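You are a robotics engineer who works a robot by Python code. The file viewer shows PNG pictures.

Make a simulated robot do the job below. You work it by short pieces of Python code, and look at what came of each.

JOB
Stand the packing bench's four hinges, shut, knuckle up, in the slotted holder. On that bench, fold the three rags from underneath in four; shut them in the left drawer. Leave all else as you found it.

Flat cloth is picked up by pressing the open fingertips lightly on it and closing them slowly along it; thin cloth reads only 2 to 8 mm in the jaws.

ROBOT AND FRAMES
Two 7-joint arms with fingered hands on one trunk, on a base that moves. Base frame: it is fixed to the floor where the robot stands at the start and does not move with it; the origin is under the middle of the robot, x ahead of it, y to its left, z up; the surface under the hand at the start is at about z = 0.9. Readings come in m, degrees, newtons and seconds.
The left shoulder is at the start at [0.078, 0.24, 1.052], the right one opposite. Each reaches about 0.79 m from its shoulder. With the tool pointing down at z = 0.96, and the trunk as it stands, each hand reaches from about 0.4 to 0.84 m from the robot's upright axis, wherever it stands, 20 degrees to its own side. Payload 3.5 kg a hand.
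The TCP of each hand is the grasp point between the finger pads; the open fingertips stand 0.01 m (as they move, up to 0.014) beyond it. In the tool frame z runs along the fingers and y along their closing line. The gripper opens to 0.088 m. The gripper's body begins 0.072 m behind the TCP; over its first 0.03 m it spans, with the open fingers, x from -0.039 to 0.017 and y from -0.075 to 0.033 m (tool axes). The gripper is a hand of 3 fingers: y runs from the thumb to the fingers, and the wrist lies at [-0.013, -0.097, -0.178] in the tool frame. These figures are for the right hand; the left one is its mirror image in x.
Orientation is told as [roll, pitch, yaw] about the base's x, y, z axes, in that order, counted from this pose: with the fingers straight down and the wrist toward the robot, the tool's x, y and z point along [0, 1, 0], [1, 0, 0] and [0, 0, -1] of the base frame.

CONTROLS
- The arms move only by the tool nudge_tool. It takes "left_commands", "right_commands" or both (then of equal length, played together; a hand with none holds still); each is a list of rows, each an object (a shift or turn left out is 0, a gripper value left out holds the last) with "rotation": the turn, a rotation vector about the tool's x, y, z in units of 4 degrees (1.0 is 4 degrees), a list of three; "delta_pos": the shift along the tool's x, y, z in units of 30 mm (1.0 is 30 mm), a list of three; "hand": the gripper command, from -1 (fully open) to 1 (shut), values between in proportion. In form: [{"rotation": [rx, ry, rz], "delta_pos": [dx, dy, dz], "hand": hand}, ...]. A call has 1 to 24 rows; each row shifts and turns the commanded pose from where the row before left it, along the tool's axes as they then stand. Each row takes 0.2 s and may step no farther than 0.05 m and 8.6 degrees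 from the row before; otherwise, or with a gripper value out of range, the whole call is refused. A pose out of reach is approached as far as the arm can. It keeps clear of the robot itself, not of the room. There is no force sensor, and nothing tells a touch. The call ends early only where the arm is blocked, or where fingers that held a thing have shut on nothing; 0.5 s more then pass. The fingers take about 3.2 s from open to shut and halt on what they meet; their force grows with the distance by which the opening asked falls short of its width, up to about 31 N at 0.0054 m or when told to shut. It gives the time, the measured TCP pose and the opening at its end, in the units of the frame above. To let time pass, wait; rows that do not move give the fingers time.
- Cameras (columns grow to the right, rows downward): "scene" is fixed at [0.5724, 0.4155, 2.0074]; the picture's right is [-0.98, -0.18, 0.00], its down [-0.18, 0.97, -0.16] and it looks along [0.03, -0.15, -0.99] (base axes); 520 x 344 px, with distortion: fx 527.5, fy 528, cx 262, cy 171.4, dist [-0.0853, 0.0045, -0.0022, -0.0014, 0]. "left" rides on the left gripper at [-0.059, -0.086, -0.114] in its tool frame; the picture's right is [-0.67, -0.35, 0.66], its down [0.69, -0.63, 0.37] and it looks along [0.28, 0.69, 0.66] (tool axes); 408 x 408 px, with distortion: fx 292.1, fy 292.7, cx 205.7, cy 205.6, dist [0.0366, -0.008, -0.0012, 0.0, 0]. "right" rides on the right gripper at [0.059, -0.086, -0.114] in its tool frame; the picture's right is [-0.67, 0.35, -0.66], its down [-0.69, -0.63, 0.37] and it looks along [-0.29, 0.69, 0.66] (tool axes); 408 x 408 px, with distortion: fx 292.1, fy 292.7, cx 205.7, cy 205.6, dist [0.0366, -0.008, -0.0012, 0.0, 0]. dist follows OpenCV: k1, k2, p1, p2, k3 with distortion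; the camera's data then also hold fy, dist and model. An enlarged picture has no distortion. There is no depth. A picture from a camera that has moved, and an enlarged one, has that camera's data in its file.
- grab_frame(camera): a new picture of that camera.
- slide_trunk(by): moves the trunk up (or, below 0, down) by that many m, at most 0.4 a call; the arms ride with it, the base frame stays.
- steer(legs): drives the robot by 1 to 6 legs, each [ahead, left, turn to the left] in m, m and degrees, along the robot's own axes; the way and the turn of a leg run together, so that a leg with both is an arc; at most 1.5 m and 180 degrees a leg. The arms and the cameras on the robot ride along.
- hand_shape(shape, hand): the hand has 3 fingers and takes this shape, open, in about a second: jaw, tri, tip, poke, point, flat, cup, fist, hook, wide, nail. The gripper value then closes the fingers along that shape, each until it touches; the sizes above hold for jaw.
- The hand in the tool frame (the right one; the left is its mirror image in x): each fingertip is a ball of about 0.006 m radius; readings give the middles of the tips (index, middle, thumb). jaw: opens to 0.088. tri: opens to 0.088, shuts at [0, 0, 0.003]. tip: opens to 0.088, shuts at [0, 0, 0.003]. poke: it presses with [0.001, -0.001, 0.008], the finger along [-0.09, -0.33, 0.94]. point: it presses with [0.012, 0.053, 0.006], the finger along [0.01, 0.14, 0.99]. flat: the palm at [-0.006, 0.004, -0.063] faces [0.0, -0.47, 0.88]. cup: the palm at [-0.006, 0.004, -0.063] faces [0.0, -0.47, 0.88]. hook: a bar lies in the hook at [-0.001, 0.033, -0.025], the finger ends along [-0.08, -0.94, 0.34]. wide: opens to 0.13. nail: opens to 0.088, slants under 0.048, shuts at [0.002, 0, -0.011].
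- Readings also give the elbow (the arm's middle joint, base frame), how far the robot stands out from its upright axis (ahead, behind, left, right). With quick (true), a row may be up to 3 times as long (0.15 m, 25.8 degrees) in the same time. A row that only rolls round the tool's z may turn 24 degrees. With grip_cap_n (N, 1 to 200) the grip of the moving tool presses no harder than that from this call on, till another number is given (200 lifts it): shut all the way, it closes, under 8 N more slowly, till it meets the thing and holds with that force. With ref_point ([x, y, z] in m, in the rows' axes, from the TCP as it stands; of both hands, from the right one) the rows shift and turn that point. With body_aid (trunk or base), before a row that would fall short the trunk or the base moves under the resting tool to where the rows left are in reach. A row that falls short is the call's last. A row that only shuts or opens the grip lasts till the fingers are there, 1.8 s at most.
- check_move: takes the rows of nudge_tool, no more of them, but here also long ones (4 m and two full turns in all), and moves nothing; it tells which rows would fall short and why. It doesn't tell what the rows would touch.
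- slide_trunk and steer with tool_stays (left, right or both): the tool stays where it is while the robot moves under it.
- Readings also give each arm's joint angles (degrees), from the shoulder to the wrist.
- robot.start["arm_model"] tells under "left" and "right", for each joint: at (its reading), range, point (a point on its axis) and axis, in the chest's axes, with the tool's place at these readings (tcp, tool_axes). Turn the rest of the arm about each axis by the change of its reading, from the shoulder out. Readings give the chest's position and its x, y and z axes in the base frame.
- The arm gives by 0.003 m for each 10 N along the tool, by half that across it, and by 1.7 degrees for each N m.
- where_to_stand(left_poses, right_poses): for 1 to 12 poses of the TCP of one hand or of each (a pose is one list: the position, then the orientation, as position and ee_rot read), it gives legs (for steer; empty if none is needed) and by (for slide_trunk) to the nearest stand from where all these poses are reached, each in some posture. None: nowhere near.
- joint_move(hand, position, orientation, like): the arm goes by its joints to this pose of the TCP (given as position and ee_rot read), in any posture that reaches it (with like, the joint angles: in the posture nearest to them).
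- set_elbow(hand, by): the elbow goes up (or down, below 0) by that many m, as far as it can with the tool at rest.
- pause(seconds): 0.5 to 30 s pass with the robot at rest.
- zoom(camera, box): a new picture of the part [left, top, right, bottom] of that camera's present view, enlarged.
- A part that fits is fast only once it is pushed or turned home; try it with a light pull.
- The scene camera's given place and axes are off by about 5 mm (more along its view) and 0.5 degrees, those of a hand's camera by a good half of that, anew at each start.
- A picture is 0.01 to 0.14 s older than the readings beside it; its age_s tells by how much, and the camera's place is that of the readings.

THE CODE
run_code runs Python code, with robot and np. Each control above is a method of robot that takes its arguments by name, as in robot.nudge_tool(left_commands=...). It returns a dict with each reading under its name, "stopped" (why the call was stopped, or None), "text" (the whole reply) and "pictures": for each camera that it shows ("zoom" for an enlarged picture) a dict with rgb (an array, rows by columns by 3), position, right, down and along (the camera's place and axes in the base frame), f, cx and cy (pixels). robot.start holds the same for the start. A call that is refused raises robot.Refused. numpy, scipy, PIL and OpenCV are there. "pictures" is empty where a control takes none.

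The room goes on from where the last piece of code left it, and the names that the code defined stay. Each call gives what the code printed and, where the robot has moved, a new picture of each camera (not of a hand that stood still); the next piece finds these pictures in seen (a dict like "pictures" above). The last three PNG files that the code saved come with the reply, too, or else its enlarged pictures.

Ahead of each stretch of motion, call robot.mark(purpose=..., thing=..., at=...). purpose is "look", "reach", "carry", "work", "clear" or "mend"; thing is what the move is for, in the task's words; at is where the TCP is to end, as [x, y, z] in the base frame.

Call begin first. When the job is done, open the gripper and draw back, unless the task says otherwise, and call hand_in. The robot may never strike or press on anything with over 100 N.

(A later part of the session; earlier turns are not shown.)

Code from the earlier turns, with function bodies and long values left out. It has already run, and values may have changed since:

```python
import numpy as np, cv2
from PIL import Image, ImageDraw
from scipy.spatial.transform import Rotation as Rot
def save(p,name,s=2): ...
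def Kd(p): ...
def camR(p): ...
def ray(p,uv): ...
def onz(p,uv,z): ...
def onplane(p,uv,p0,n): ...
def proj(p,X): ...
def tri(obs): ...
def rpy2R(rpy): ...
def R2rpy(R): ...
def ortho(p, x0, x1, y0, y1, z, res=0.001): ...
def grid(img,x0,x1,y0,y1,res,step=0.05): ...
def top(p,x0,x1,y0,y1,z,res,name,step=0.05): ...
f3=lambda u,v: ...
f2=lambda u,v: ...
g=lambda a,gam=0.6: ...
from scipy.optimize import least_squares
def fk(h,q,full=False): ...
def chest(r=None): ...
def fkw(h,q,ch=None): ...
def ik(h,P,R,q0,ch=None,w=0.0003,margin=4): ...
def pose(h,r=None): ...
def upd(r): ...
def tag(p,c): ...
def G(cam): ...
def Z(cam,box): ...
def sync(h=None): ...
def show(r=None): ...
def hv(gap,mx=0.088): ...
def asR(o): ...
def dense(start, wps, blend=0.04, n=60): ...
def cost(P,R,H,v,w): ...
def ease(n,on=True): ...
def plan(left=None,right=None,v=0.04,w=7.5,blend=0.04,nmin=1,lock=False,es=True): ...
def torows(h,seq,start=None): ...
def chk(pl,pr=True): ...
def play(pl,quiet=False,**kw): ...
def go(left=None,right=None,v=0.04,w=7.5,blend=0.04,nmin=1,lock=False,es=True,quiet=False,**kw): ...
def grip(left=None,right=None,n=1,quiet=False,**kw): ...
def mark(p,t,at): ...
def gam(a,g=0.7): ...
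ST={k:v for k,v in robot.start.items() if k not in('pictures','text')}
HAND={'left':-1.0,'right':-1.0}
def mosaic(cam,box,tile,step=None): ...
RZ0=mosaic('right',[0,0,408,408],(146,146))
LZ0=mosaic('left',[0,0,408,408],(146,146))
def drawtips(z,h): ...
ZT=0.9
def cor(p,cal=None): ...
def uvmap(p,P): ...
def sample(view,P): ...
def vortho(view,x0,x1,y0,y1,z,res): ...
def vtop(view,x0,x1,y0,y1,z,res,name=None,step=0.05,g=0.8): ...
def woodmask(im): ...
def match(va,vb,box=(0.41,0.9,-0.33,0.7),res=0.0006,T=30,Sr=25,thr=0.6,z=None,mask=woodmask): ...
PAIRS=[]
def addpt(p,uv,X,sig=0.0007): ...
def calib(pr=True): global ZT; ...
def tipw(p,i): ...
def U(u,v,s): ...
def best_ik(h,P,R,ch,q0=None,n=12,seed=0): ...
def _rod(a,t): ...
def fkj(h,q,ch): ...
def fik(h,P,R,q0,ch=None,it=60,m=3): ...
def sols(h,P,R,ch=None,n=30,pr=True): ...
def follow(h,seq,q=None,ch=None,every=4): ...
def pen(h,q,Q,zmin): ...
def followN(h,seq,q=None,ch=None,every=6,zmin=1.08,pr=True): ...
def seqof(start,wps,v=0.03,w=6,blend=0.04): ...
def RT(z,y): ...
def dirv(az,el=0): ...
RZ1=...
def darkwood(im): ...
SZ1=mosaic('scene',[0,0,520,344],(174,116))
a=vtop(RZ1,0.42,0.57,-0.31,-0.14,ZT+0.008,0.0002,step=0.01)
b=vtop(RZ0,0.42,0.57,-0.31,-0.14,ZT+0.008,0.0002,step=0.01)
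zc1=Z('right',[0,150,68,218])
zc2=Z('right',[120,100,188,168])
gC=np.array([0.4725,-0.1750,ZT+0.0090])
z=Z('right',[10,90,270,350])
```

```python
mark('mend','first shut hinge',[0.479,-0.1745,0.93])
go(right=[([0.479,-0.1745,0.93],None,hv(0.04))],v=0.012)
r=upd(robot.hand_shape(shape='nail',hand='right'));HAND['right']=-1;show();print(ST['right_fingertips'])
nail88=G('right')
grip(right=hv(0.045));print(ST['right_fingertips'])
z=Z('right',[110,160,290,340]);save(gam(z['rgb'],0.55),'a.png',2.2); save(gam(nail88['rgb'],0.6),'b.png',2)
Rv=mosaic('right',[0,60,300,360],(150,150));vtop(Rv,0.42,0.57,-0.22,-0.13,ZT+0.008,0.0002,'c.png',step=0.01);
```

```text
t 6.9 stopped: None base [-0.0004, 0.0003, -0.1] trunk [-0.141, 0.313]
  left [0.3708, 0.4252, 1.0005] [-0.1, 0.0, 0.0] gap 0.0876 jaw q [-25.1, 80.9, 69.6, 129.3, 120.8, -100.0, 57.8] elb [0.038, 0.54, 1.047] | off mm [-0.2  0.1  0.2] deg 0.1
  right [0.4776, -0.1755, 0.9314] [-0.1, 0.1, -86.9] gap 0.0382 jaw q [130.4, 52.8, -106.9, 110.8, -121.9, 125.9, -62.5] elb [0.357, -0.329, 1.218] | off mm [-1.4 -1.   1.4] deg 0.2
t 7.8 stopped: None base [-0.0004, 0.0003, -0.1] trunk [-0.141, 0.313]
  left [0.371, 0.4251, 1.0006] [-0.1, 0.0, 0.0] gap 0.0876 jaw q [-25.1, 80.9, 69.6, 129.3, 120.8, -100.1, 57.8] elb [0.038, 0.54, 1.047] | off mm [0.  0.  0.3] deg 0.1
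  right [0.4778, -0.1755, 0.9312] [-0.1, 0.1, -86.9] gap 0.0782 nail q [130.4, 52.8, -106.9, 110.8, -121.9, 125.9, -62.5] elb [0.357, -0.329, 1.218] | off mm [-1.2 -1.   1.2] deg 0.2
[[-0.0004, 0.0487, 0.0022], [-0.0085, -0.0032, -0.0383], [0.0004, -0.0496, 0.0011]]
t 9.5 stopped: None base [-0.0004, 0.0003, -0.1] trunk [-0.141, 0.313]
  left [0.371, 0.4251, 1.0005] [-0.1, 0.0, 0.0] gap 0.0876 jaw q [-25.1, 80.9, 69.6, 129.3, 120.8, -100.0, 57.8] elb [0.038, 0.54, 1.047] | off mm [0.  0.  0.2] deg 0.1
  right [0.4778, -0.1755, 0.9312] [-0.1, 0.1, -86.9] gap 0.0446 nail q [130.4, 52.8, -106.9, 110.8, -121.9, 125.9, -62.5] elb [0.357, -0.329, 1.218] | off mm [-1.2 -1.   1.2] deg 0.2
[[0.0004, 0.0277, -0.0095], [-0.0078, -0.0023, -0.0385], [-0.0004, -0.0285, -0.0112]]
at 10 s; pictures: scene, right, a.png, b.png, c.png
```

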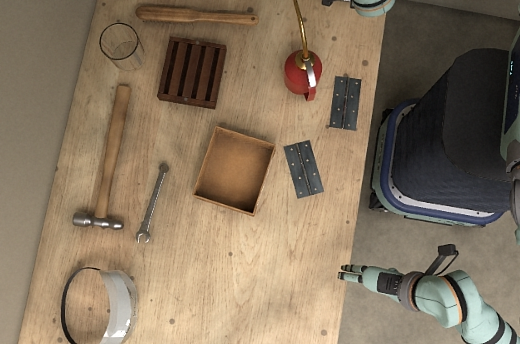

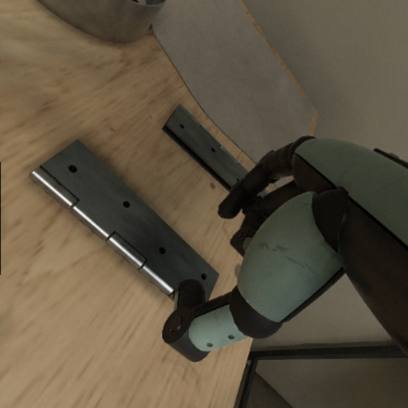

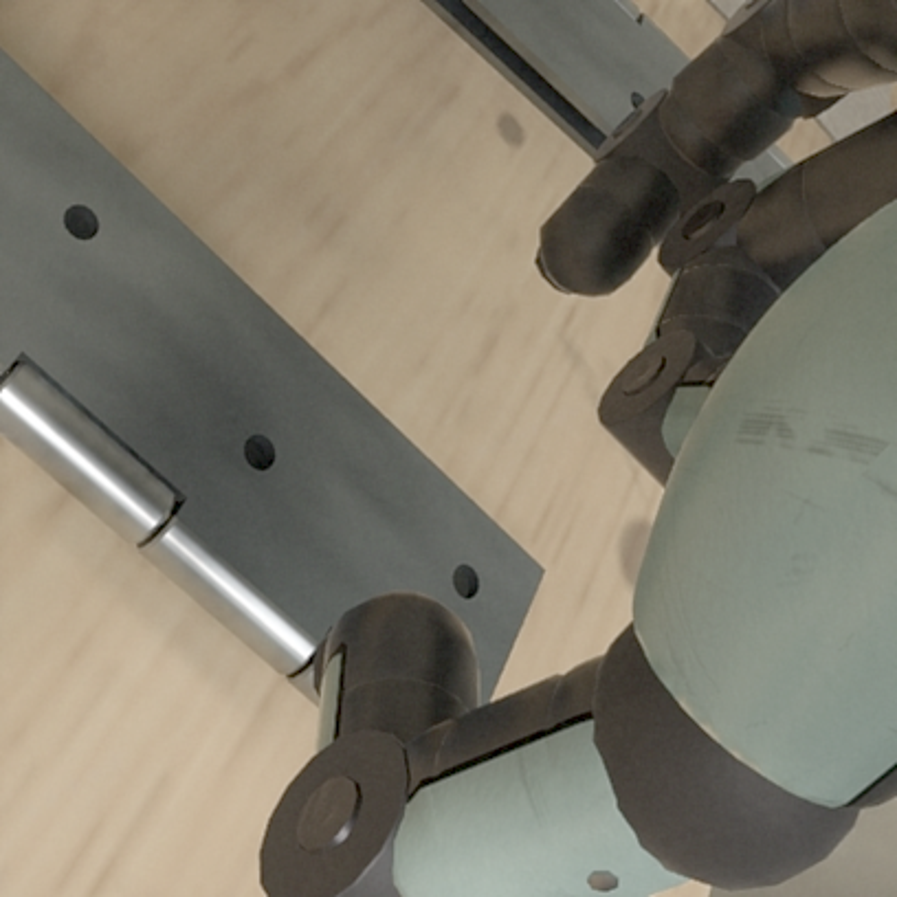

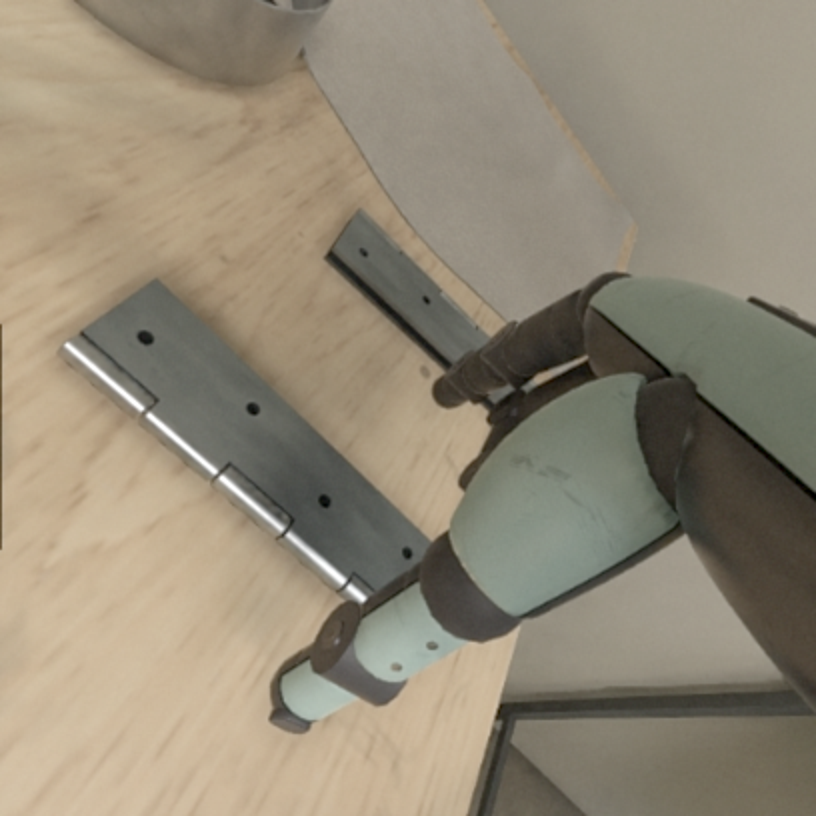

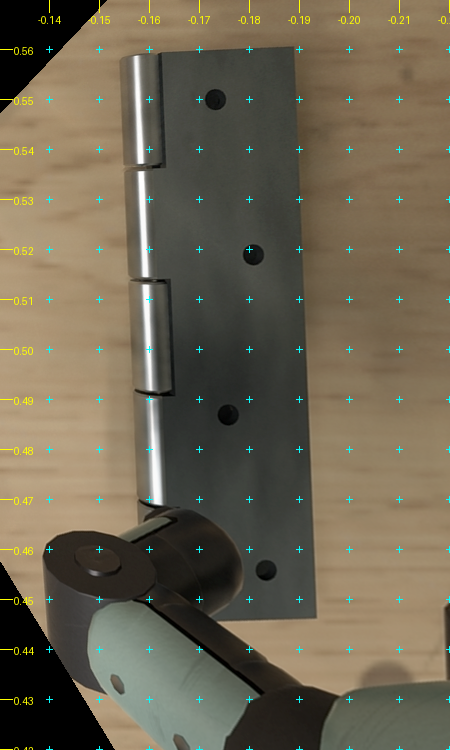

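```python
sync('right')
gC=np.array([0.484,-0.1756,ZT-0.0055])
mark('reach','first shut hinge',gC)
go(right=[(gC+[0,0,0.012],[0,0,-87.8]),(gC,)],v=0.012); print(ST['right_fingertips'])
z=Z('right',[110,160,290,340]);save(gam(z['rgb'],0.55),'a.png',2)
```

```text
t 10.8 stopped: None base [-0.0004, 0.0003, -0.1] trunk [-0.141, 0.313]
  left [0.3709, 0.4251, 1.0006] [-0.1, 0.0, 0.0] gap 0.0876 jaw q [-25.1, 80.8, 69.6, 129.3, 120.8, -100.1, 57.8] elb [0.038, 0.54, 1.047] | off mm [-0.1  0.   0.3] deg 0.1
  right [0.4847, -0.1756, 0.8964] [0.1, 0.0, -87.8] gap 0.0451 nail q [125.5, 50.7, -107.2, 109.4, -123.7, 123.0, -58.3] elb [0.37, -0.324, 1.195] | off mm [0.7 0.  0.6] deg 0.1
[[0.0006, 0.0291, -0.0109], [-0.0079, -0.0032, -0.0406], [-0.0004, -0.0285, -0.0112]]
at 11 s; pictures: scene, right, a.png
```

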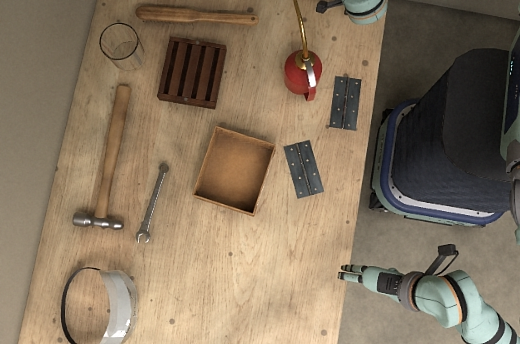

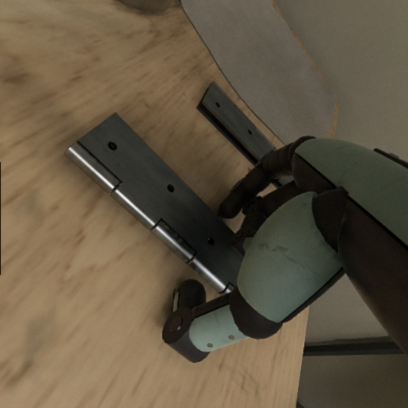

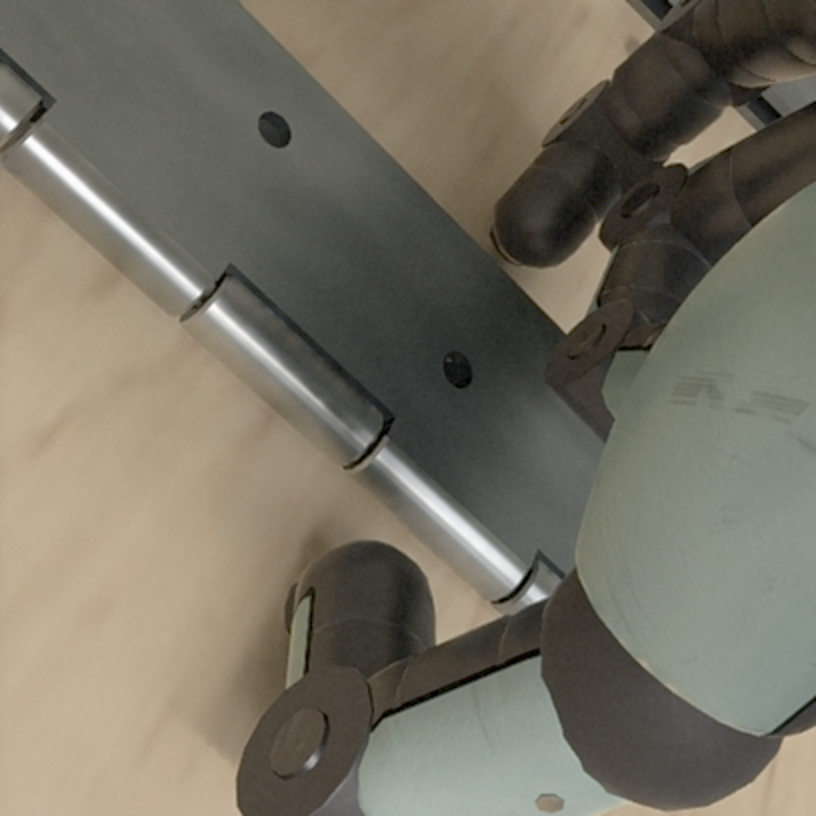

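```python
grip(right=1.0,grip_cap_n=5); print(ST['right_fingertips'])
z=Z('right',[110,160,290,340]);save(gam(z['rgb'],0.55),'a.png',2)
```

```text
t 12.3 stopped: None base [-0.0004, 0.0003, -0.1] trunk [-0.141, 0.313]
  left [0.3709, 0.4252, 1.0005] [-0.1, 0.0, 0.0] gap 0.0876 jaw q [-25.1, 80.9, 69.6, 129.3, 120.8, -100.0, 57.8] elb [0.038, 0.54, 1.047] | off mm [-0.1  0.1  0.2] deg 0.1
  right [0.4848, -0.1752, 0.8963] [0.1, 0.0, -87.8] gap 0.0278 nail q [125.5, 50.8, -107.1, 109.5, -123.6, 122.9, -58.3] elb [0.37, -0.325, 1.195] | off mm [0.8 0.4 0.5] deg 0.1
[[0.0008, 0.019, -0.011], [-0.0085, -0.0035, -0.0428], [0.0012, -0.0207, -0.0118]]
at 12 s; pictures: scene, right, a.png
```

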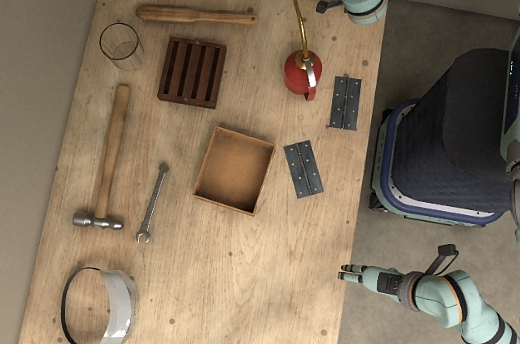

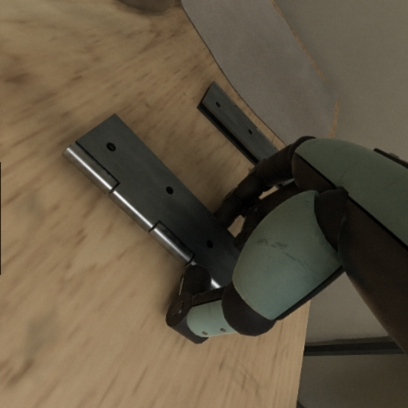

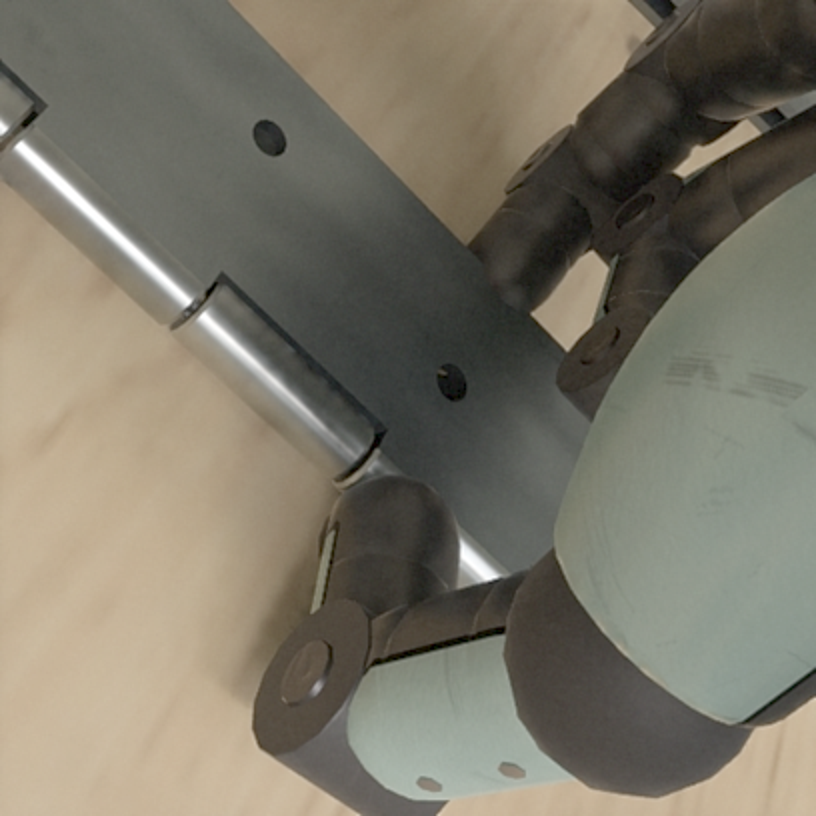

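```python
Rv=mosaic('right',[40,90,300,360],(140,140));a=vtop(Rv,0.44,0.57,-0.22,-0.13,ZT+0.008,0.00015,step=0.01,g=0.55)
im=Image.fromarray(a);d=ImageDraw.Draw(im)
for i in(0,2):
    X=tipw(Rv[0],i);print(X.round(4));u,v=(-0.13-X[1])/0.00015,(0.57-X[0])/0.00015;d.ellipse([u-40,v-40,u+40,v+40],outline=(255,0,0))
im.save('a.png')
z=Z('right',[190,190,258,258]);z2=Z('right',[160,240,228,308])
def drawtips(z,h):
    z=cor(z);im=Image.fromarray(gam(z['rgb'],0.5));d=ImageDraw.Draw(im)
    P,R=pose(h)
    for t in ST[h+'_fingertips']:
        X=P+R@np.array(t);u,v=proj(z,X);r=z['f']*0.006/np.linalg.norm(X-z['position']);d.ellipse([u-r,v-r,u+r,v+r],outline=(255,0,0))
    return np.array(im)
save(np.hstack([drawtips(z,'right'),drawtips(z2,'right')]),'b.png',1.7)
```

```text
[ 0.4863 -0.1942  0.9073]
[ 0.4852 -0.1545  0.9081]
at 12 s; pictures: a.png, b.png
```

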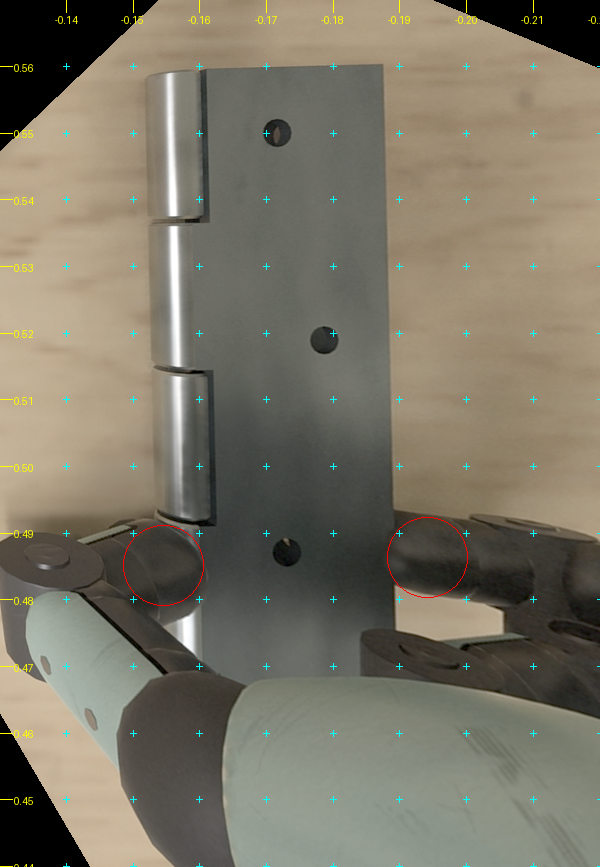

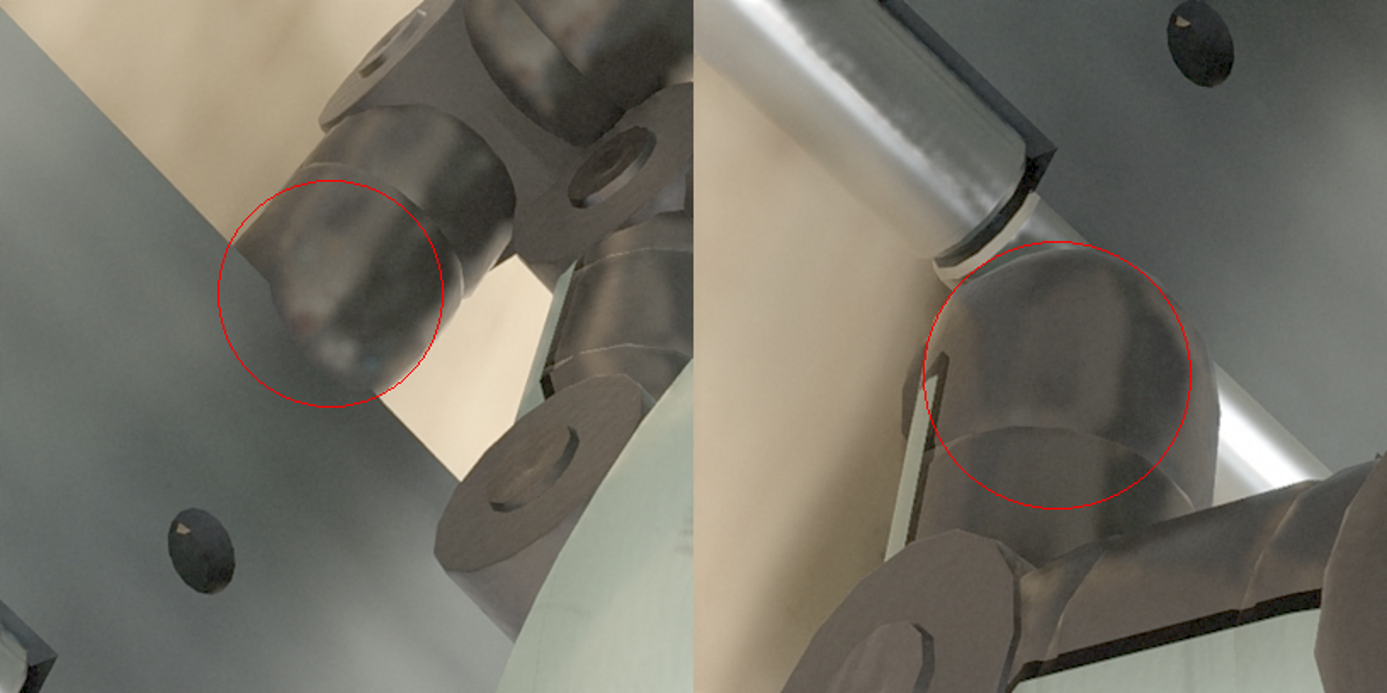

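```python
mark('carry','first shut hinge',gC+[0,0,0.025])
go(right=[(gC+[0,0,0.025],)],v=0.008,es=False); print(ST['right_fingertips'])
z=Z('right',[30,80,290,340]);save(gam(z['rgb'],0.6),'a.png',2)
```

```text
t 13.5 stopped: None base [-0.0004, 0.0003, -0.1] trunk [-0.141, 0.313]
  left [0.371, 0.4251, 1.0006] [-0.1, 0.0, 0.0] gap 0.0876 jaw q [-25.1, 80.8, 69.6, 129.3, 120.8, -100.1, 57.8] elb [0.038, 0.54, 1.047] | off mm [0.  0.  0.3] deg 0.1
  right [0.4839, -0.1758, 0.9205] [0.1, 0.0, -87.8] gap 0.0262 nail q [129.0, 51.9, -107.4, 109.4, -122.2, 124.7, -61.2] elb [0.361, -0.326, 1.211] | off mm [-0.1 -0.2 -0.3] deg 0.1
[[0.0016, 0.019, -0.0104], [-0.0083, -0.0036, -0.0468], [0.0007, -0.0209, -0.0103]]
at 13 s; pictures: scene, right, a.png
```

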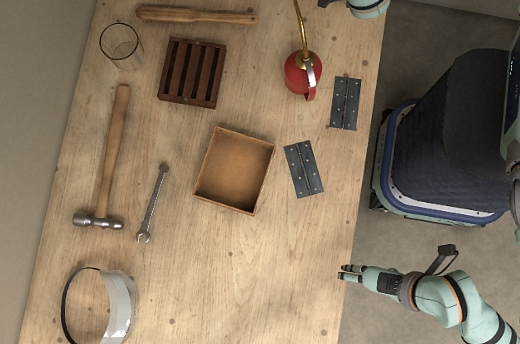

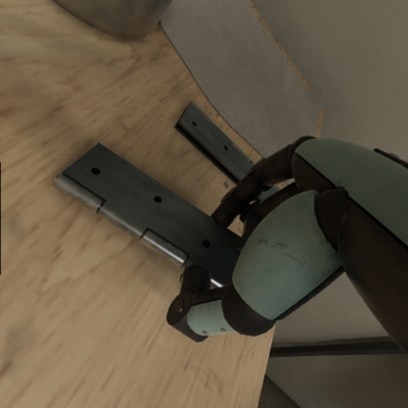

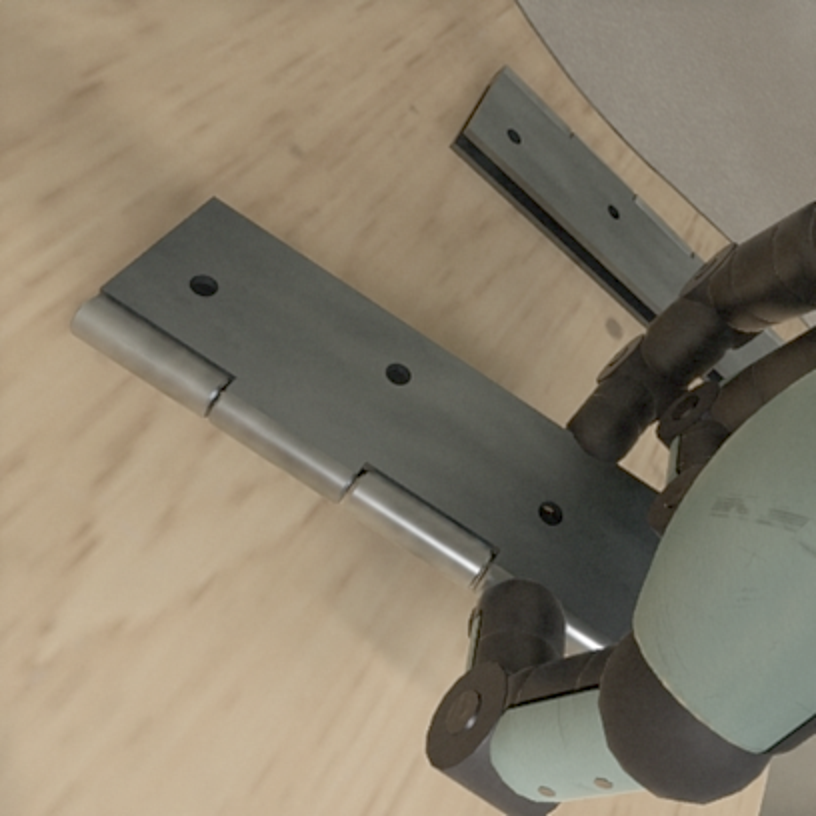

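```python
mark('mend','first shut hinge',gC)
go(right=[(gC+[0,0,0.0005],)],v=0.01,es=False,quiet=True); grip(right=hv(0.041)); print(ST['right_fingertips'])
Rv=mosaic('right',[40,90,300,360],(140,140));a=vtop(Rv,0.44,0.57,-0.22,-0.13,ZT+0.008,0.00015,'a.png',step=0.01,g=0.55)
```

```text
t 15.8 stopped: None base [-0.0004, 0.0003, -0.1] trunk [-0.141, 0.313]
  left [0.371, 0.4251, 1.0005] [-0.1, 0.0, 0.0] gap 0.0876 jaw q [-25.1, 80.9, 69.6, 129.3, 120.8, -100.0, 57.8] elb [0.038, 0.54, 1.047] | off mm [0.  0.  0.2] deg 0.1
  right [0.4848, -0.1755, 0.8962] [0.1, -0.1, -87.7] gap 0.0444 nail q [125.8, 50.7, -107.5, 109.5, -123.4, 122.6, -58.1] elb [0.37, -0.324, 1.196] | off mm [ 0.8  0.1 -0.1] deg 0.2
[[-0.0004, 0.0286, -0.0104], [-0.0079, -0.0022, -0.0401], [0.0012, -0.0269, -0.011]]
at 16 s; pictures: scene, right, a.png
```

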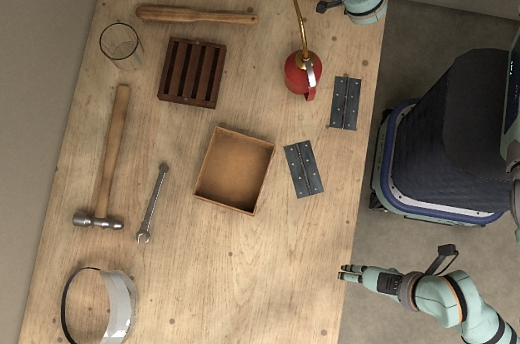

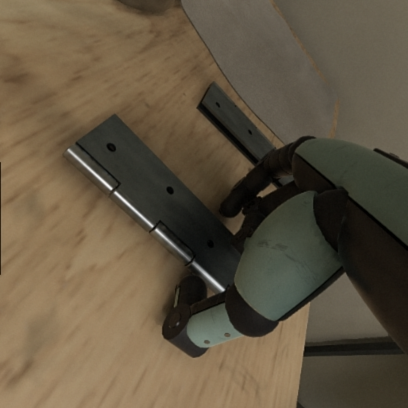

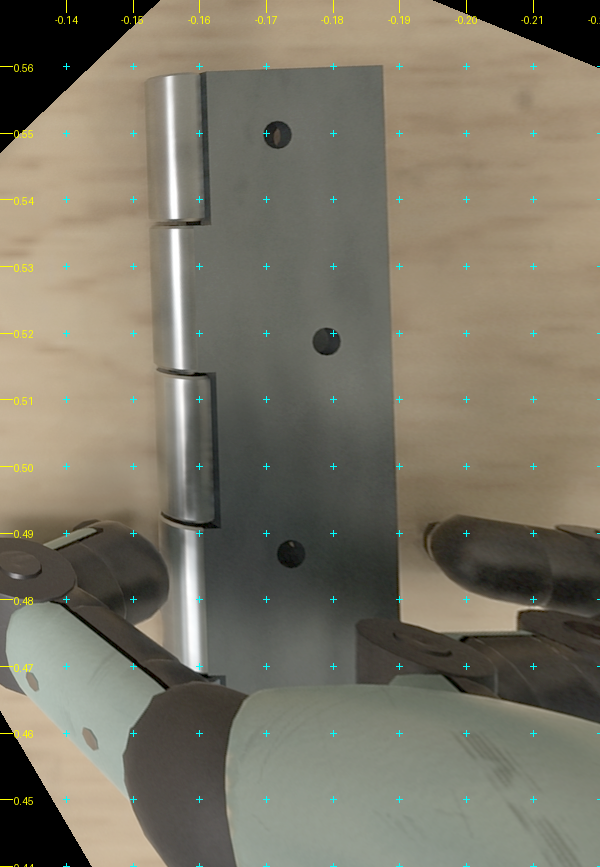

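```python
gC=np.array([0.4990,-0.1725,ZT-0.0055])
mark('mend','first shut hinge',gC)
go(right=[([0.490,-0.1728,ZT-0.003],),(gC,)],v=0.01,es=False,quiet=True)
grip(right=1.0,grip_cap_n=5); print(ST['right_fingertips'])
if ST['right_finger_gap']>0.022:
    mark('carry','first shut hinge',gC+[0,0,0.03])
    go(right=[(gC+[0,0,0.03],)],v=0.008,es=False,grip_cap_n=10); print(ST['right_fingertips'])
z=Z('right',[50,100,310,360]);save(gam(z['rgb'],0.6),'a.png',2)
```

```text
t 18.4 stopped: None base [-0.0004, 0.0003, -0.1] trunk [-0.141, 0.313]
  left [0.371, 0.4251, 1.0005] [-0.1, 0.0, 0.0] gap 0.0876 jaw q [-25.1, 80.9, 69.6, 129.3, 120.8, -100.1, 57.8] elb [0.038, 0.54, 1.047] | off mm [0.  0.  0.2] deg 0.1
  right [0.4993, -0.1725, 0.8959] [0.1, 0.0, -87.8] gap 0.029 nail q [125.6, 49.2, -108.0, 105.7, -123.2, 122.0, -60.2] elb [0.373, -0.317, 1.194] | off mm [0.3 0.  0.1] deg 0.1
[[0.0014, 0.021, -0.011], [-0.0082, -0.0025, -0.0459], [0.0009, -0.0199, -0.0118]]
t 19.6 stopped: None base [-0.0004, 0.0003, -0.1] trunk [-0.141, 0.313]
  left [0.371, 0.4252, 1.0005] [-0.1, 0.0, 0.0] gap 0.0876 jaw q [-25.1, 80.8, 69.6, 129.3, 120.8, -100.1, 57.8] elb [0.038, 0.54, 1.047] | off mm [0.  0.1 0.2] deg 0.1
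  right [0.4993, -0.1717, 0.9259] [0.1, 0.0, -87.8] gap 0.0267 nail q [129.9, 50.2, -108.4, 105.2, -121.5, 124.3, -63.9] elb [0.363, -0.317, 1.214] | off mm [0.3 0.8 0.1] deg 0.1
[[0.0021, 0.0197, -0.0098], [-0.0082, -0.0026, -0.0487], [0.0018, -0.0201, -0.0113]]
at 20 s; pictures: scene, right, a.png
```

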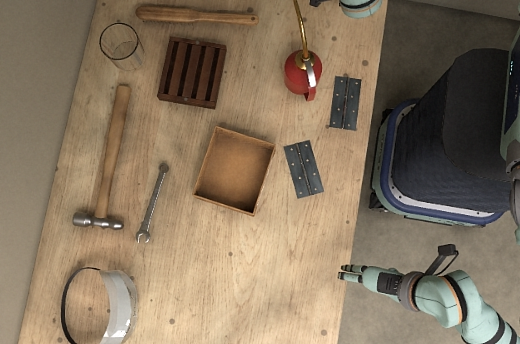

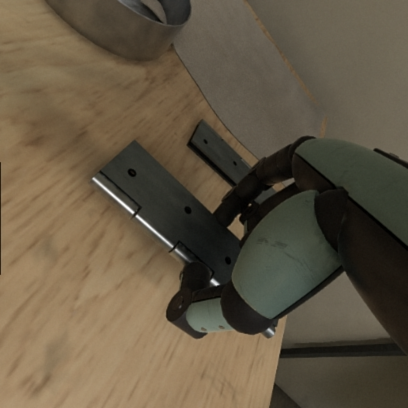

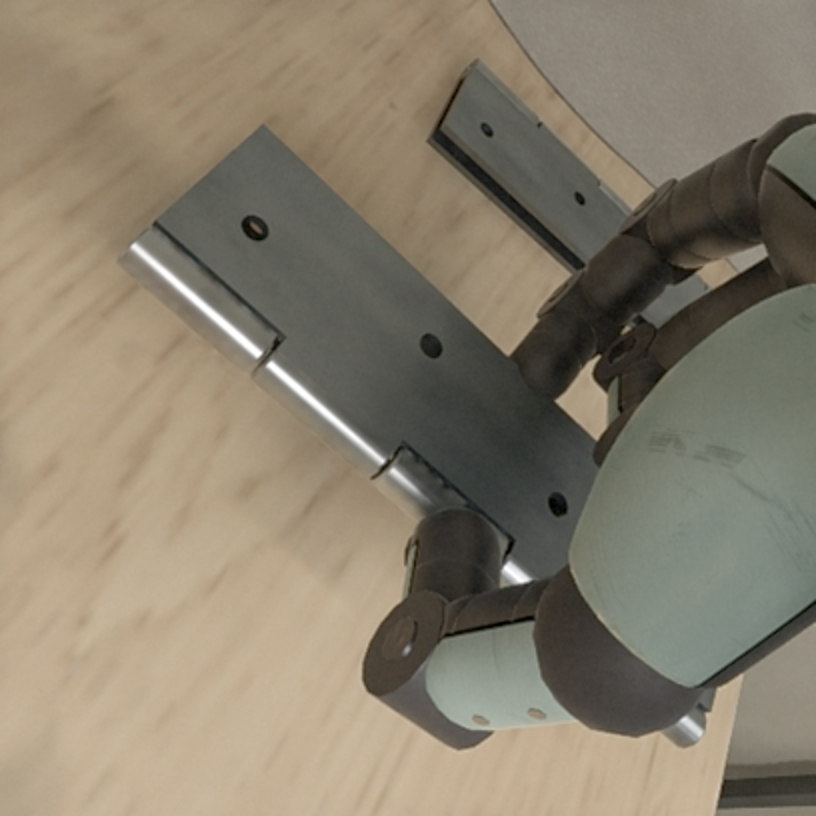

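```python
RRp=RT(dirv(105,-10),[0,0,-1]); PRp=np.array([0.425,0.04,1.185])
RLp=RT(RRp[:,1],-RRp[:,2])
def Ltarget(PR,RR,off=(0.041,-0.008,-0.0094)): return PR+RR@np.array(off)
PLp=Ltarget(PRp,RRp)-RLp[:,2]*0.06
print(PLp,R2rpy(RLp),R2rpy(RRp))
pl=plan(right=[([0.485,-0.175,1.05],[0,0,-87.8]),([0.45,-0.10,1.17],RT(dirv(98,-50),dirv(-82))),(PRp,RRp)],
        left=[([0.42,0.40,1.12],[0,-10,-20],hv(0.07)),([0.45,0.24,1.26],[0,-10,-55],hv(0.05)),(PLp,RLp,hv(0.036))],blend=0.08,v=0.03,w=6)
print(len(pl['left']));followN('right',pl['right']);followN('left',pl['left']);r=chk(pl)
```

```text
[0.46394274 0.05307554 1.25359922] [-6.36110936e-15 -1.00000000e+01 -7.50000000e+01] [-6.36110936e-15  8.00000000e+01 -7.50000000e+01]
19
    5 [ 146.   56. -105.   99. -116.  138.  -85.] err 0.0 elb [ 0.31 -0.33  1.28] wr [ 0.46 -0.09  1.26]
    11 [136.  63. -76.  92. -97. 130. -79.] err 0.0 elb [ 0.31 -0.37  1.25] wr [ 0.44 -0.14  1.36]
    17 [127.  60. -70.  96. -62.  87. -60.] err 0.0 elb [ 0.34 -0.36  1.22] wr [ 0.45 -0.12  1.32]
    18 [126.  60. -69.  97. -60.  84. -59.] err 0.0 elb [ 0.34 -0.36  1.22] wr [ 0.45 -0.12  1.31]
    5 [-32. 101.  85. 107. 141. -90.  29.] err 0.0 elb [0.1  0.53 1.14] wr [0.32 0.44 1.3 ]
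    11 [ -45.  130.  110.   82.  161. -102.   20.] err 0.0 elb [0.21 0.46 1.21] wr [0.39 0.34 1.41]
    17 [-39. 144. 101.  86. 161. -79.   6.] err 0.0384 elb [0.25 0.4  1.24] wr [0.41 0.22 1.39]
    18 [-38. 144. 100.  87. 161. -76.   5.] err 0.0454 elb [0.25 0.4  1.24] wr [0.41 0.21 1.38]
left hand would fall short: row 17, 18, 19 (row 17: joint 2, 5 at its end (1 is at the shoulder); short by 0.028 m and 3.0 degrees; another posture of the arm reaches the last pose; with body_aid the robot looks for a place from which the rows are in reach)
left fingertips at the last pose, as now bent (base frame): [[0.47, 0.003, 1.262], [0.484, 0.006, 1.261], [0.449, 0.099, 1.246]]
right fingertips at the last pose, as now bent (base frame): [[0.43, 0.028, 1.167], [0.429, -0.008, 1.195], [0.428, 0.034, 1.206]]
at 20 s; pictures: scene
```

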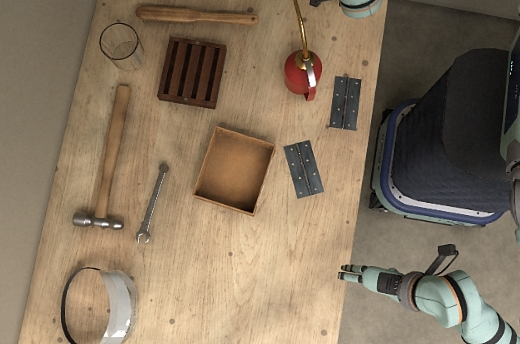

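```python
def jsim(h,q1,q0=None,n=10,ch=None):
    q0=np.array(ST[h+'_joint angles'] if q0 is None else q0,float);cam=np.array([0.059 if h=='right' else -0.059,-0.086,-0.114])
    for t in np.linspace(0,1,n+1):
        P,R,J,Q=fkj(h,np.radians(q0+(np.array(q1)-q0)*t),ch or chest());print('  ',round(t,1),'tcp',P.round(2),'z',R[:,2].round(1),'wr',Q[5].round(2),'elb',Q[3].round(2),'cam',(P+R@cam).round(2))
qL,e,Q=fik('left',PLp,RLp,[110,65,-50,100,136,-85,30]);print(qL.round(0),e);jsim('left',qL)
for wp in([([0.52,0.38,1.06],[0,-25,-20]),([0.54,0.22,1.17],[0,-20,-50])],[([0.55,0.42,1.08],[0,-40,-10]),([0.55,0.2,1.15],[0,-30,-50])]):
    pl2=plan(left=wp+[(PLp,RLp,hv(0.036))],blend=0.08,v=0.03,w=6);r=chk(pl2)
```

```text
[ 124.   59.  -49.   83.  153. -100.   25.] 1.8354313720820485e-05
   0.0 tcp [0.37 0.42 1.  ] z [ 0.  0. -1.] wr [0.27 0.44 1.18] elb [0.04 0.54 1.05] cam [0.28 0.36 1.12]
   0.1 tcp [0.39 0.41 1.  ] z [ 0.  -0.1 -1. ] wr [0.29 0.45 1.17] elb [0.07 0.54 1.02] cam [0.3  0.37 1.12]
   0.2 tcp [0.42 0.39 1.01] z [ 0.  -0.3 -1. ] wr [0.32 0.46 1.17] elb [0.11 0.54 0.99] cam [0.32 0.38 1.13]
   0.3 tcp [0.45 0.35 1.02] z [ 0.  -0.4 -0.9] wr [0.36 0.46 1.17] elb [0.15 0.53 0.98] cam [0.34 0.37 1.14]
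   0.4 tcp [0.47 0.31 1.04] z [-0.  -0.4 -0.9] wr [0.39 0.44 1.18] elb [0.2  0.52 0.98] cam [0.37 0.35 1.15]
   0.5 tcp [0.49 0.27 1.07] z [-0.  -0.5 -0.9] wr [0.43 0.41 1.2 ] elb [0.25 0.5  1.  ] cam [0.39 0.33 1.17]
   0.6 tcp [0.5  0.22 1.1 ] z [-0.1 -0.4 -0.9] wr [0.46 0.37 1.23] elb [0.29 0.48 1.02] cam [0.41 0.29 1.2 ]
   0.7 tcp [0.5  0.17 1.14] z [-0.1 -0.4 -0.9] wr [0.48 0.33 1.27] elb [0.32 0.45 1.06] cam [0.42 0.26 1.24]
   0.8 tcp [0.5  0.13 1.18] z [-0.1 -0.3 -0.9] wr [0.48 0.27 1.31] elb [0.34 0.42 1.11] cam [0.42 0.22 1.27]
   0.9 tcp [0.48 0.09 1.22] z [-0.  -0.3 -1. ] wr [0.47 0.22 1.36] elb [0.35 0.39 1.16] cam [0.4  0.18 1.31]
   1.0 tcp [0.46 0.05 1.25] z [ 0.  -0.2 -1. ] wr [0.44 0.18 1.41] elb [0.34 0.36 1.22] cam [0.38 0.14 1.35]
left hand would fall short: row 18, 19, 20 (row 18: joint 2, 5 at its end (1 is at the shoulder); short by 0.02 m and 3.0 degrees; another posture of the arm reaches the last pose; with body_aid the robot looks for a place from which the rows are in reach)
left fingertips at the last pose, as now bent (base frame): [[0.47, 0.004, 1.262], [0.484, 0.006, 1.261], [0.449, 0.099, 1.246]]
every row is in reach
left fingertips at the last pose, as now bent (base frame): [[0.47, 0.004, 1.262], [0.483, 0.006, 1.261], [0.449, 0.099, 1.246]]
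at 20 s; pictures: scene
```

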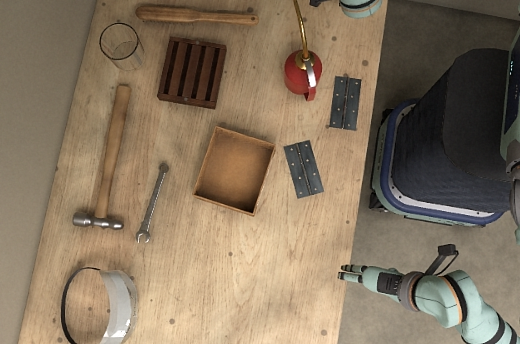

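```python
mark('carry','first shut hinge',PRp)
go(right=[([0.485,-0.175,1.05],[0,0,-87.8]),([0.45,-0.10,1.17],RT(dirv(98,-50),dirv(-82))),(PRp,RRp)],blend=0.08,v=0.03,w=6)
print(ST['right_fingertips'])
if ST['right_finger_gap']>0.022:
    mark('carry','first shut hinge',PRp+[0.11,0,0])
    r=upd(robot.steer(legs=[[0.11,0,0]]));sync();show();print(ST['chest position'],ST['stands out'])
```

```text
t 23.9 stopped: None base [-0.0004, 0.0003, -0.1] trunk [-0.141, 0.313]
  left [0.371, 0.4251, 1.0006] [-0.1, 0.0, 0.0] gap 0.0876 jaw q [-25.1, 80.9, 69.9, 129.3, 121.1, -100.3, 57.8] elb [0.038, 0.54, 1.047] | off mm [0.  0.  0.3] deg 0.1
  right [0.4249, 0.0401, 1.185] [0.7, 79.9, -74.6] gap 0.0267 nail q [121.3, 58.4, -61.0, 97.2, -66.8, 87.4, -55.6] elb [0.351, -0.362, 1.199] | off mm [-0.1  0.1  0. ] deg 0.3
[[0.0021, 0.0197, -0.0098], [-0.0082, -0.0026, -0.0487], [0.0018, -0.0201, -0.0113]]
t 25.7 stopped: None base [0.1128, 0.0036, 0.1] trunk [-0.141, 0.314]
  left [0.4807, 0.4247, 1.0009] [-0.1, 0.0, -0.1] gap 0.0876 jaw q [-25.2, 80.8, 70.0, 129.3, 121.2, -100.3, 57.9] elb [0.148, 0.54, 1.046] | off mm [0. 0. 0.] deg 0.0
  right [0.5339, 0.0399, 1.185] [0.8, 79.9, -74.5] gap 0.0267 nail q [121.3, 58.4, -60.9, 97.3, -66.8, 87.3, -55.5] elb [0.46, -0.362, 1.199] | off mm [0. 0. 0.] deg 0.0
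[0.1603, 0.0011, 1.0567] [0.53, 0.24, 0.6, 0.43]
at 26 s; pictures: scene, right, left
```

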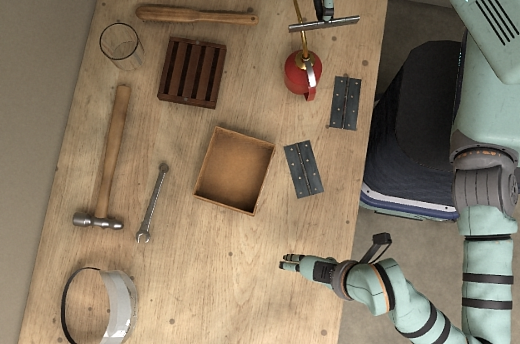

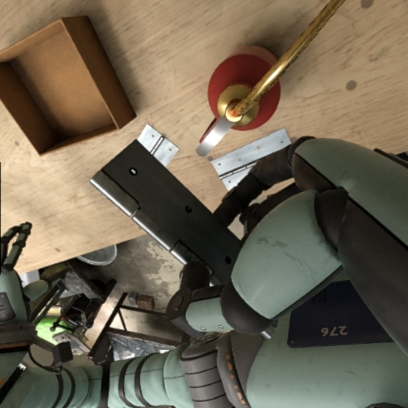

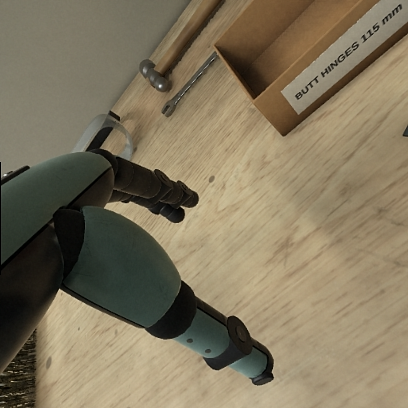

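```python
LZ2=mosaic('left',[0,0,408,408],(146,146)); RZ2=mosaic('right',[0,0,408,408],(146,146)); SZ2=mosaic('scene',[0,0,520,344],(174,116))
def resid(pr):
    pa,pb,m=pr;r=[]
    for p,d in((pa,m[:,:3]),(pb,m[:,3:])):
        q=cor(p);v=d@camR(q).T;r.append(q['position']+v*((ZT-q['position'][2])/v[:,2])[:,None])
    e=(r[0]-r[1])[:,:2]*1000
    return len(m),np.median(e,0).round(2) if len(m) else None,np.median(np.abs(e-np.median(e,0)),0).round(2) if len(m) else None
p1=match(LZ0,LZ2,box=(0.41,0.9,0.1,0.9));p2=match(SZ1,RZ2,box=(0.41,0.95,-0.2,0.6),mask=darkwood);p3=match(SZ1,LZ2,box=(0.41,0.9,0.1,0.7))
for p in(p1,p2,p3): print(resid(p))
zR=Z('right',[80,120,290,330]);save(gam(zR['rgb'],0.55),'a.png',2.5)
zS=Z('scene',[280,0,367,58]);save(gam(zS['rgb'],0.7),'b.png',2)
```

```text
(120, array([-0.04, -0.32]), array([0.38, 0.13]))
(131, array([-1.01,  1.48]), array([0.2 , 0.25]))
(141, array([ 0.05, -0.39]), array([0.33, 0.1 ]))
at 26 s; pictures: a.png, b.png
```

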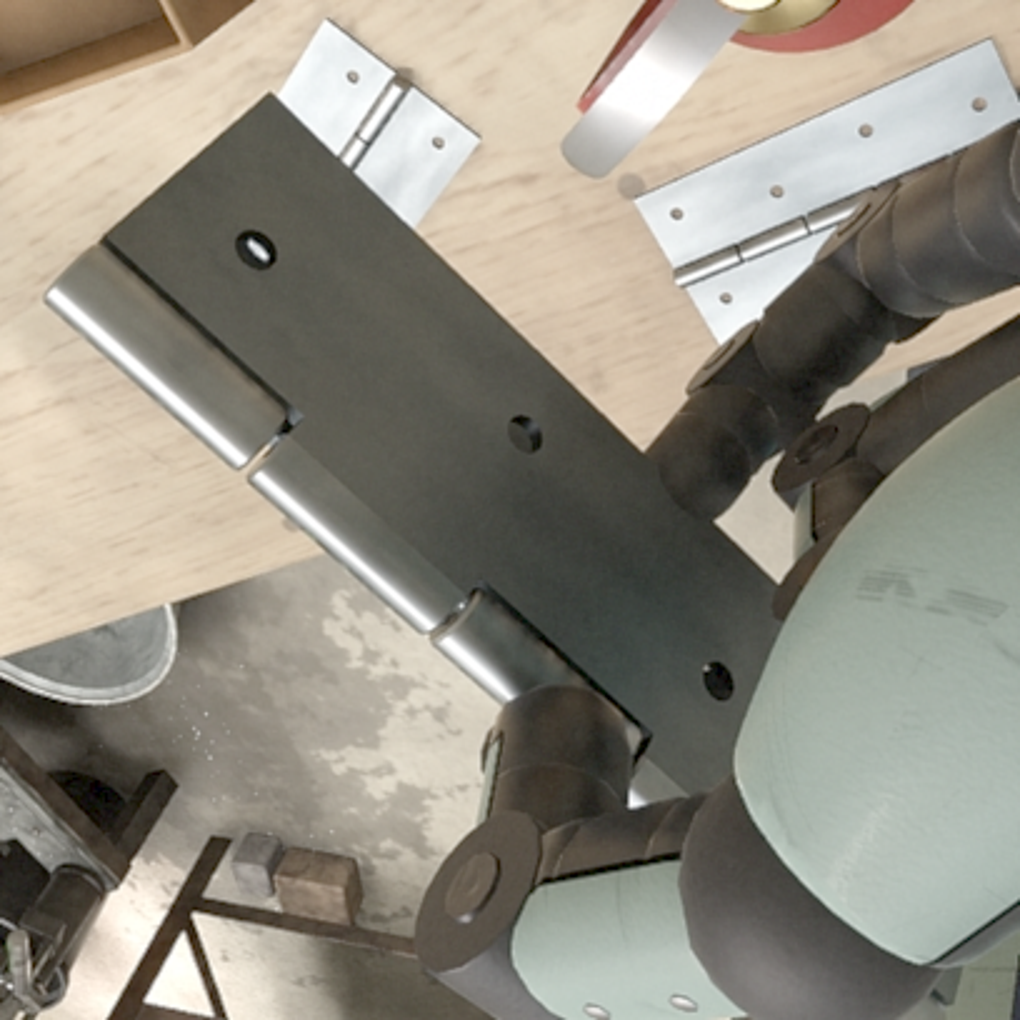

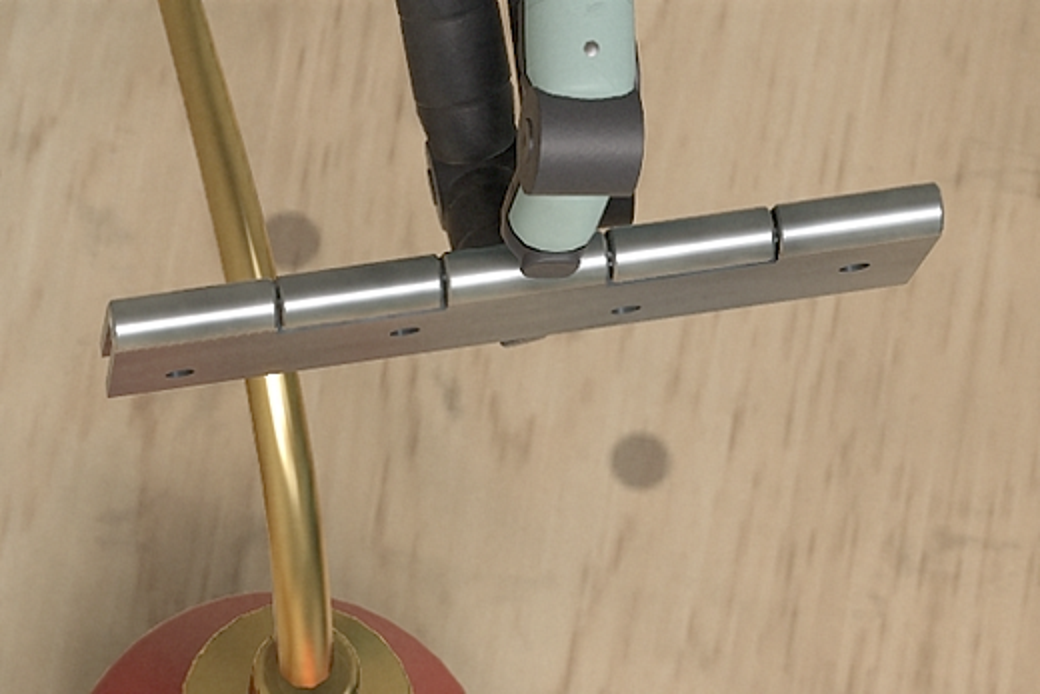

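```python
PAIRS+= [p1,p2,p3]; calib()
h6=r'''
HL=0.0573;HW=0.030;HT=0.004
def hfit(obs,P0,Rm0,sp=0.01,sr=0.2,pr=True):
    # obs: (picture, uv, model point); hinge frame: x along pin, y towards free edges, z normal
    ob=[(cor(p),np.array(uv,float),np.array(m,float)) for p,uv,m in obs]
    def f(x):
        R=Rot.from_rotvec(x[3:]).as_matrix()@Rm0;P=P0+x[:3];o=[]
        for q,uv,m in ob:
            X=P+R@m;o.append((proj(q,X)-uv)/q['f']*((X-q['position'])@q['along'])/0.0003)
        return np.r_[np.concatenate(o),x[:3]/sp,x[3:]/sr]
    s=least_squares(f,np.zeros(6),x_scale=[.001]*3+[.02]*3)
    if pr: print('res mm',(s.fun[:-6]*0.3).round(1).tolist())
    return P0+s.x[:3],Rot.from_rotvec(s.x[3:]).as_matrix()@Rm0
def hedges():
    E=[]
    for n in(-HT,HT):
        E+=[([-HL,HW,n],[HL,HW,n]),([-HL,0,n],[-HL,HW,n]),([HL,0,n],[HL,HW,n])]
    for a in(-HL,HL):
        t=np.linspace(0,np.pi,9);c=np.c_[np.full(9,a),-HT*np.sin(t),HT*np.cos(t)];E+=[(c[i],c[i+1]) for i in range(8)];E.append(([a,HW,-HT],[a,HW,HT]))
    return E
def overlay(p,items,g=0.55,s=2):
    q=cor(p);im=Image.fromarray(gam(p['rgb'],g));im=im.resize((int(im.width*s),int(im.height*s)),Image.BICUBIC);d=ImageDraw.Draw(im)
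    for segs,col in items:
        for A,B in segs:
            if (np.array(A)-q['position'])@q['along']<0.01 or (np.array(B)-q['position'])@q['along']<0.01: continue
            a,b=(proj(q,np.array([A,B],float))+.5)*s-.5;d.line([tuple(a),tuple(b)],fill=col)
    return np.array(im)
def hsegs(P,R): return [(P+R@np.array(a),P+R@np.array(b)) for a,b in hedges()]
def hshow(P,R,h):
    p,r=pose(h);print('hinge',P.round(4),'axis',R[:,0].round(3),'w',R[:,1].round(3),'| in',h,(r.T@(P-p)*1000).round(1),'axis',(r.T@R[:,0]).round(3),'w',(r.T@R[:,1]).round(3))
def hcat(ims):
    H=max(i.shape[0] for i in ims);return np.hstack([np.pad(i,((0,H-i.shape[0]),(0,4),(0,0))) for i in ims])
def put(a,n): Image.fromarray(a).save(n)
'''
open('h6.py','w').write(h6);exec(h6)
PR,RR=pose('right')
obs=[(zR,U(272,93,2.5),[HL,HW,-HT]),(zR,U(103,238,2.5),[HL,0.0034,-HT]),(zR,U(256,250,2.5),[HL-0.0097,0.0138,-HT]),(zR,U(524,434,2.5),[HL-0.041,0.0202,-HT]),(zR,U(718,681,2.5),[HL-0.0728,0.0138,-HT]),
     (zS,U(107,398,2),[HL,HW,HT]),(zS,U(908,282,2),[-HL,HW,HT])]
PH,RH=hfit(obs,PR+RR@[0.004,-0.015,-0.009],RR);hshow(PH,RH,'right')
put(hcat([overlay(zR,[(hsegs(PH,RH),(255,0,0))]),overlay(zS,[(hsegs(PH,RH),(255,0,0))],0.8)]),'a.png')
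```

```text
scene [-0.28 -0.1   0.62] [-1.8  2.3  5.4] sd [0.12 0.14 0.04] [2.7 2.5 1.1]
left [-0.07 -0.05 -0.32] [ 4.5 -0.9  1.1] sd [0.07 0.07 0.07] [0.4 0.4 0.7]
right [-0.15 -0.12  0.29] [-1.1  3.3 -1. ] sd [0.05 0.04 0.03] [0.3 0.4 0.2]
ZT 0.9003 +- 0.0003 [(91, 0.2), (174, 0.12), (42, 0.07), (11, 0.07), (120, 0.26), (131, 0.12), (141, 0.18)]
[[0.8, 0.1], [-0.1, -1.1], [-0.8, 0.4], [-0.0, -0.8], [1.1, -0.7], [-0.3, -0.6]]
res mm [-0.3, -0.2, -0.1, -0.1, -0.3, -0.1, -0.1, -0.2, -0.1, -0.3, 1.1, -0.3, 0.2, 0.1]
hinge [0.5399 0.0369 1.1988] axis [ 0.953  0.303 -0.032] w [ 0.033 -0.207 -0.978] | in right [  5.  -12.8  -6.8] axis [0.998 0.025 0.056] w [-0.023  0.999 -0.034]
at 26 s; pictures: a.png
```

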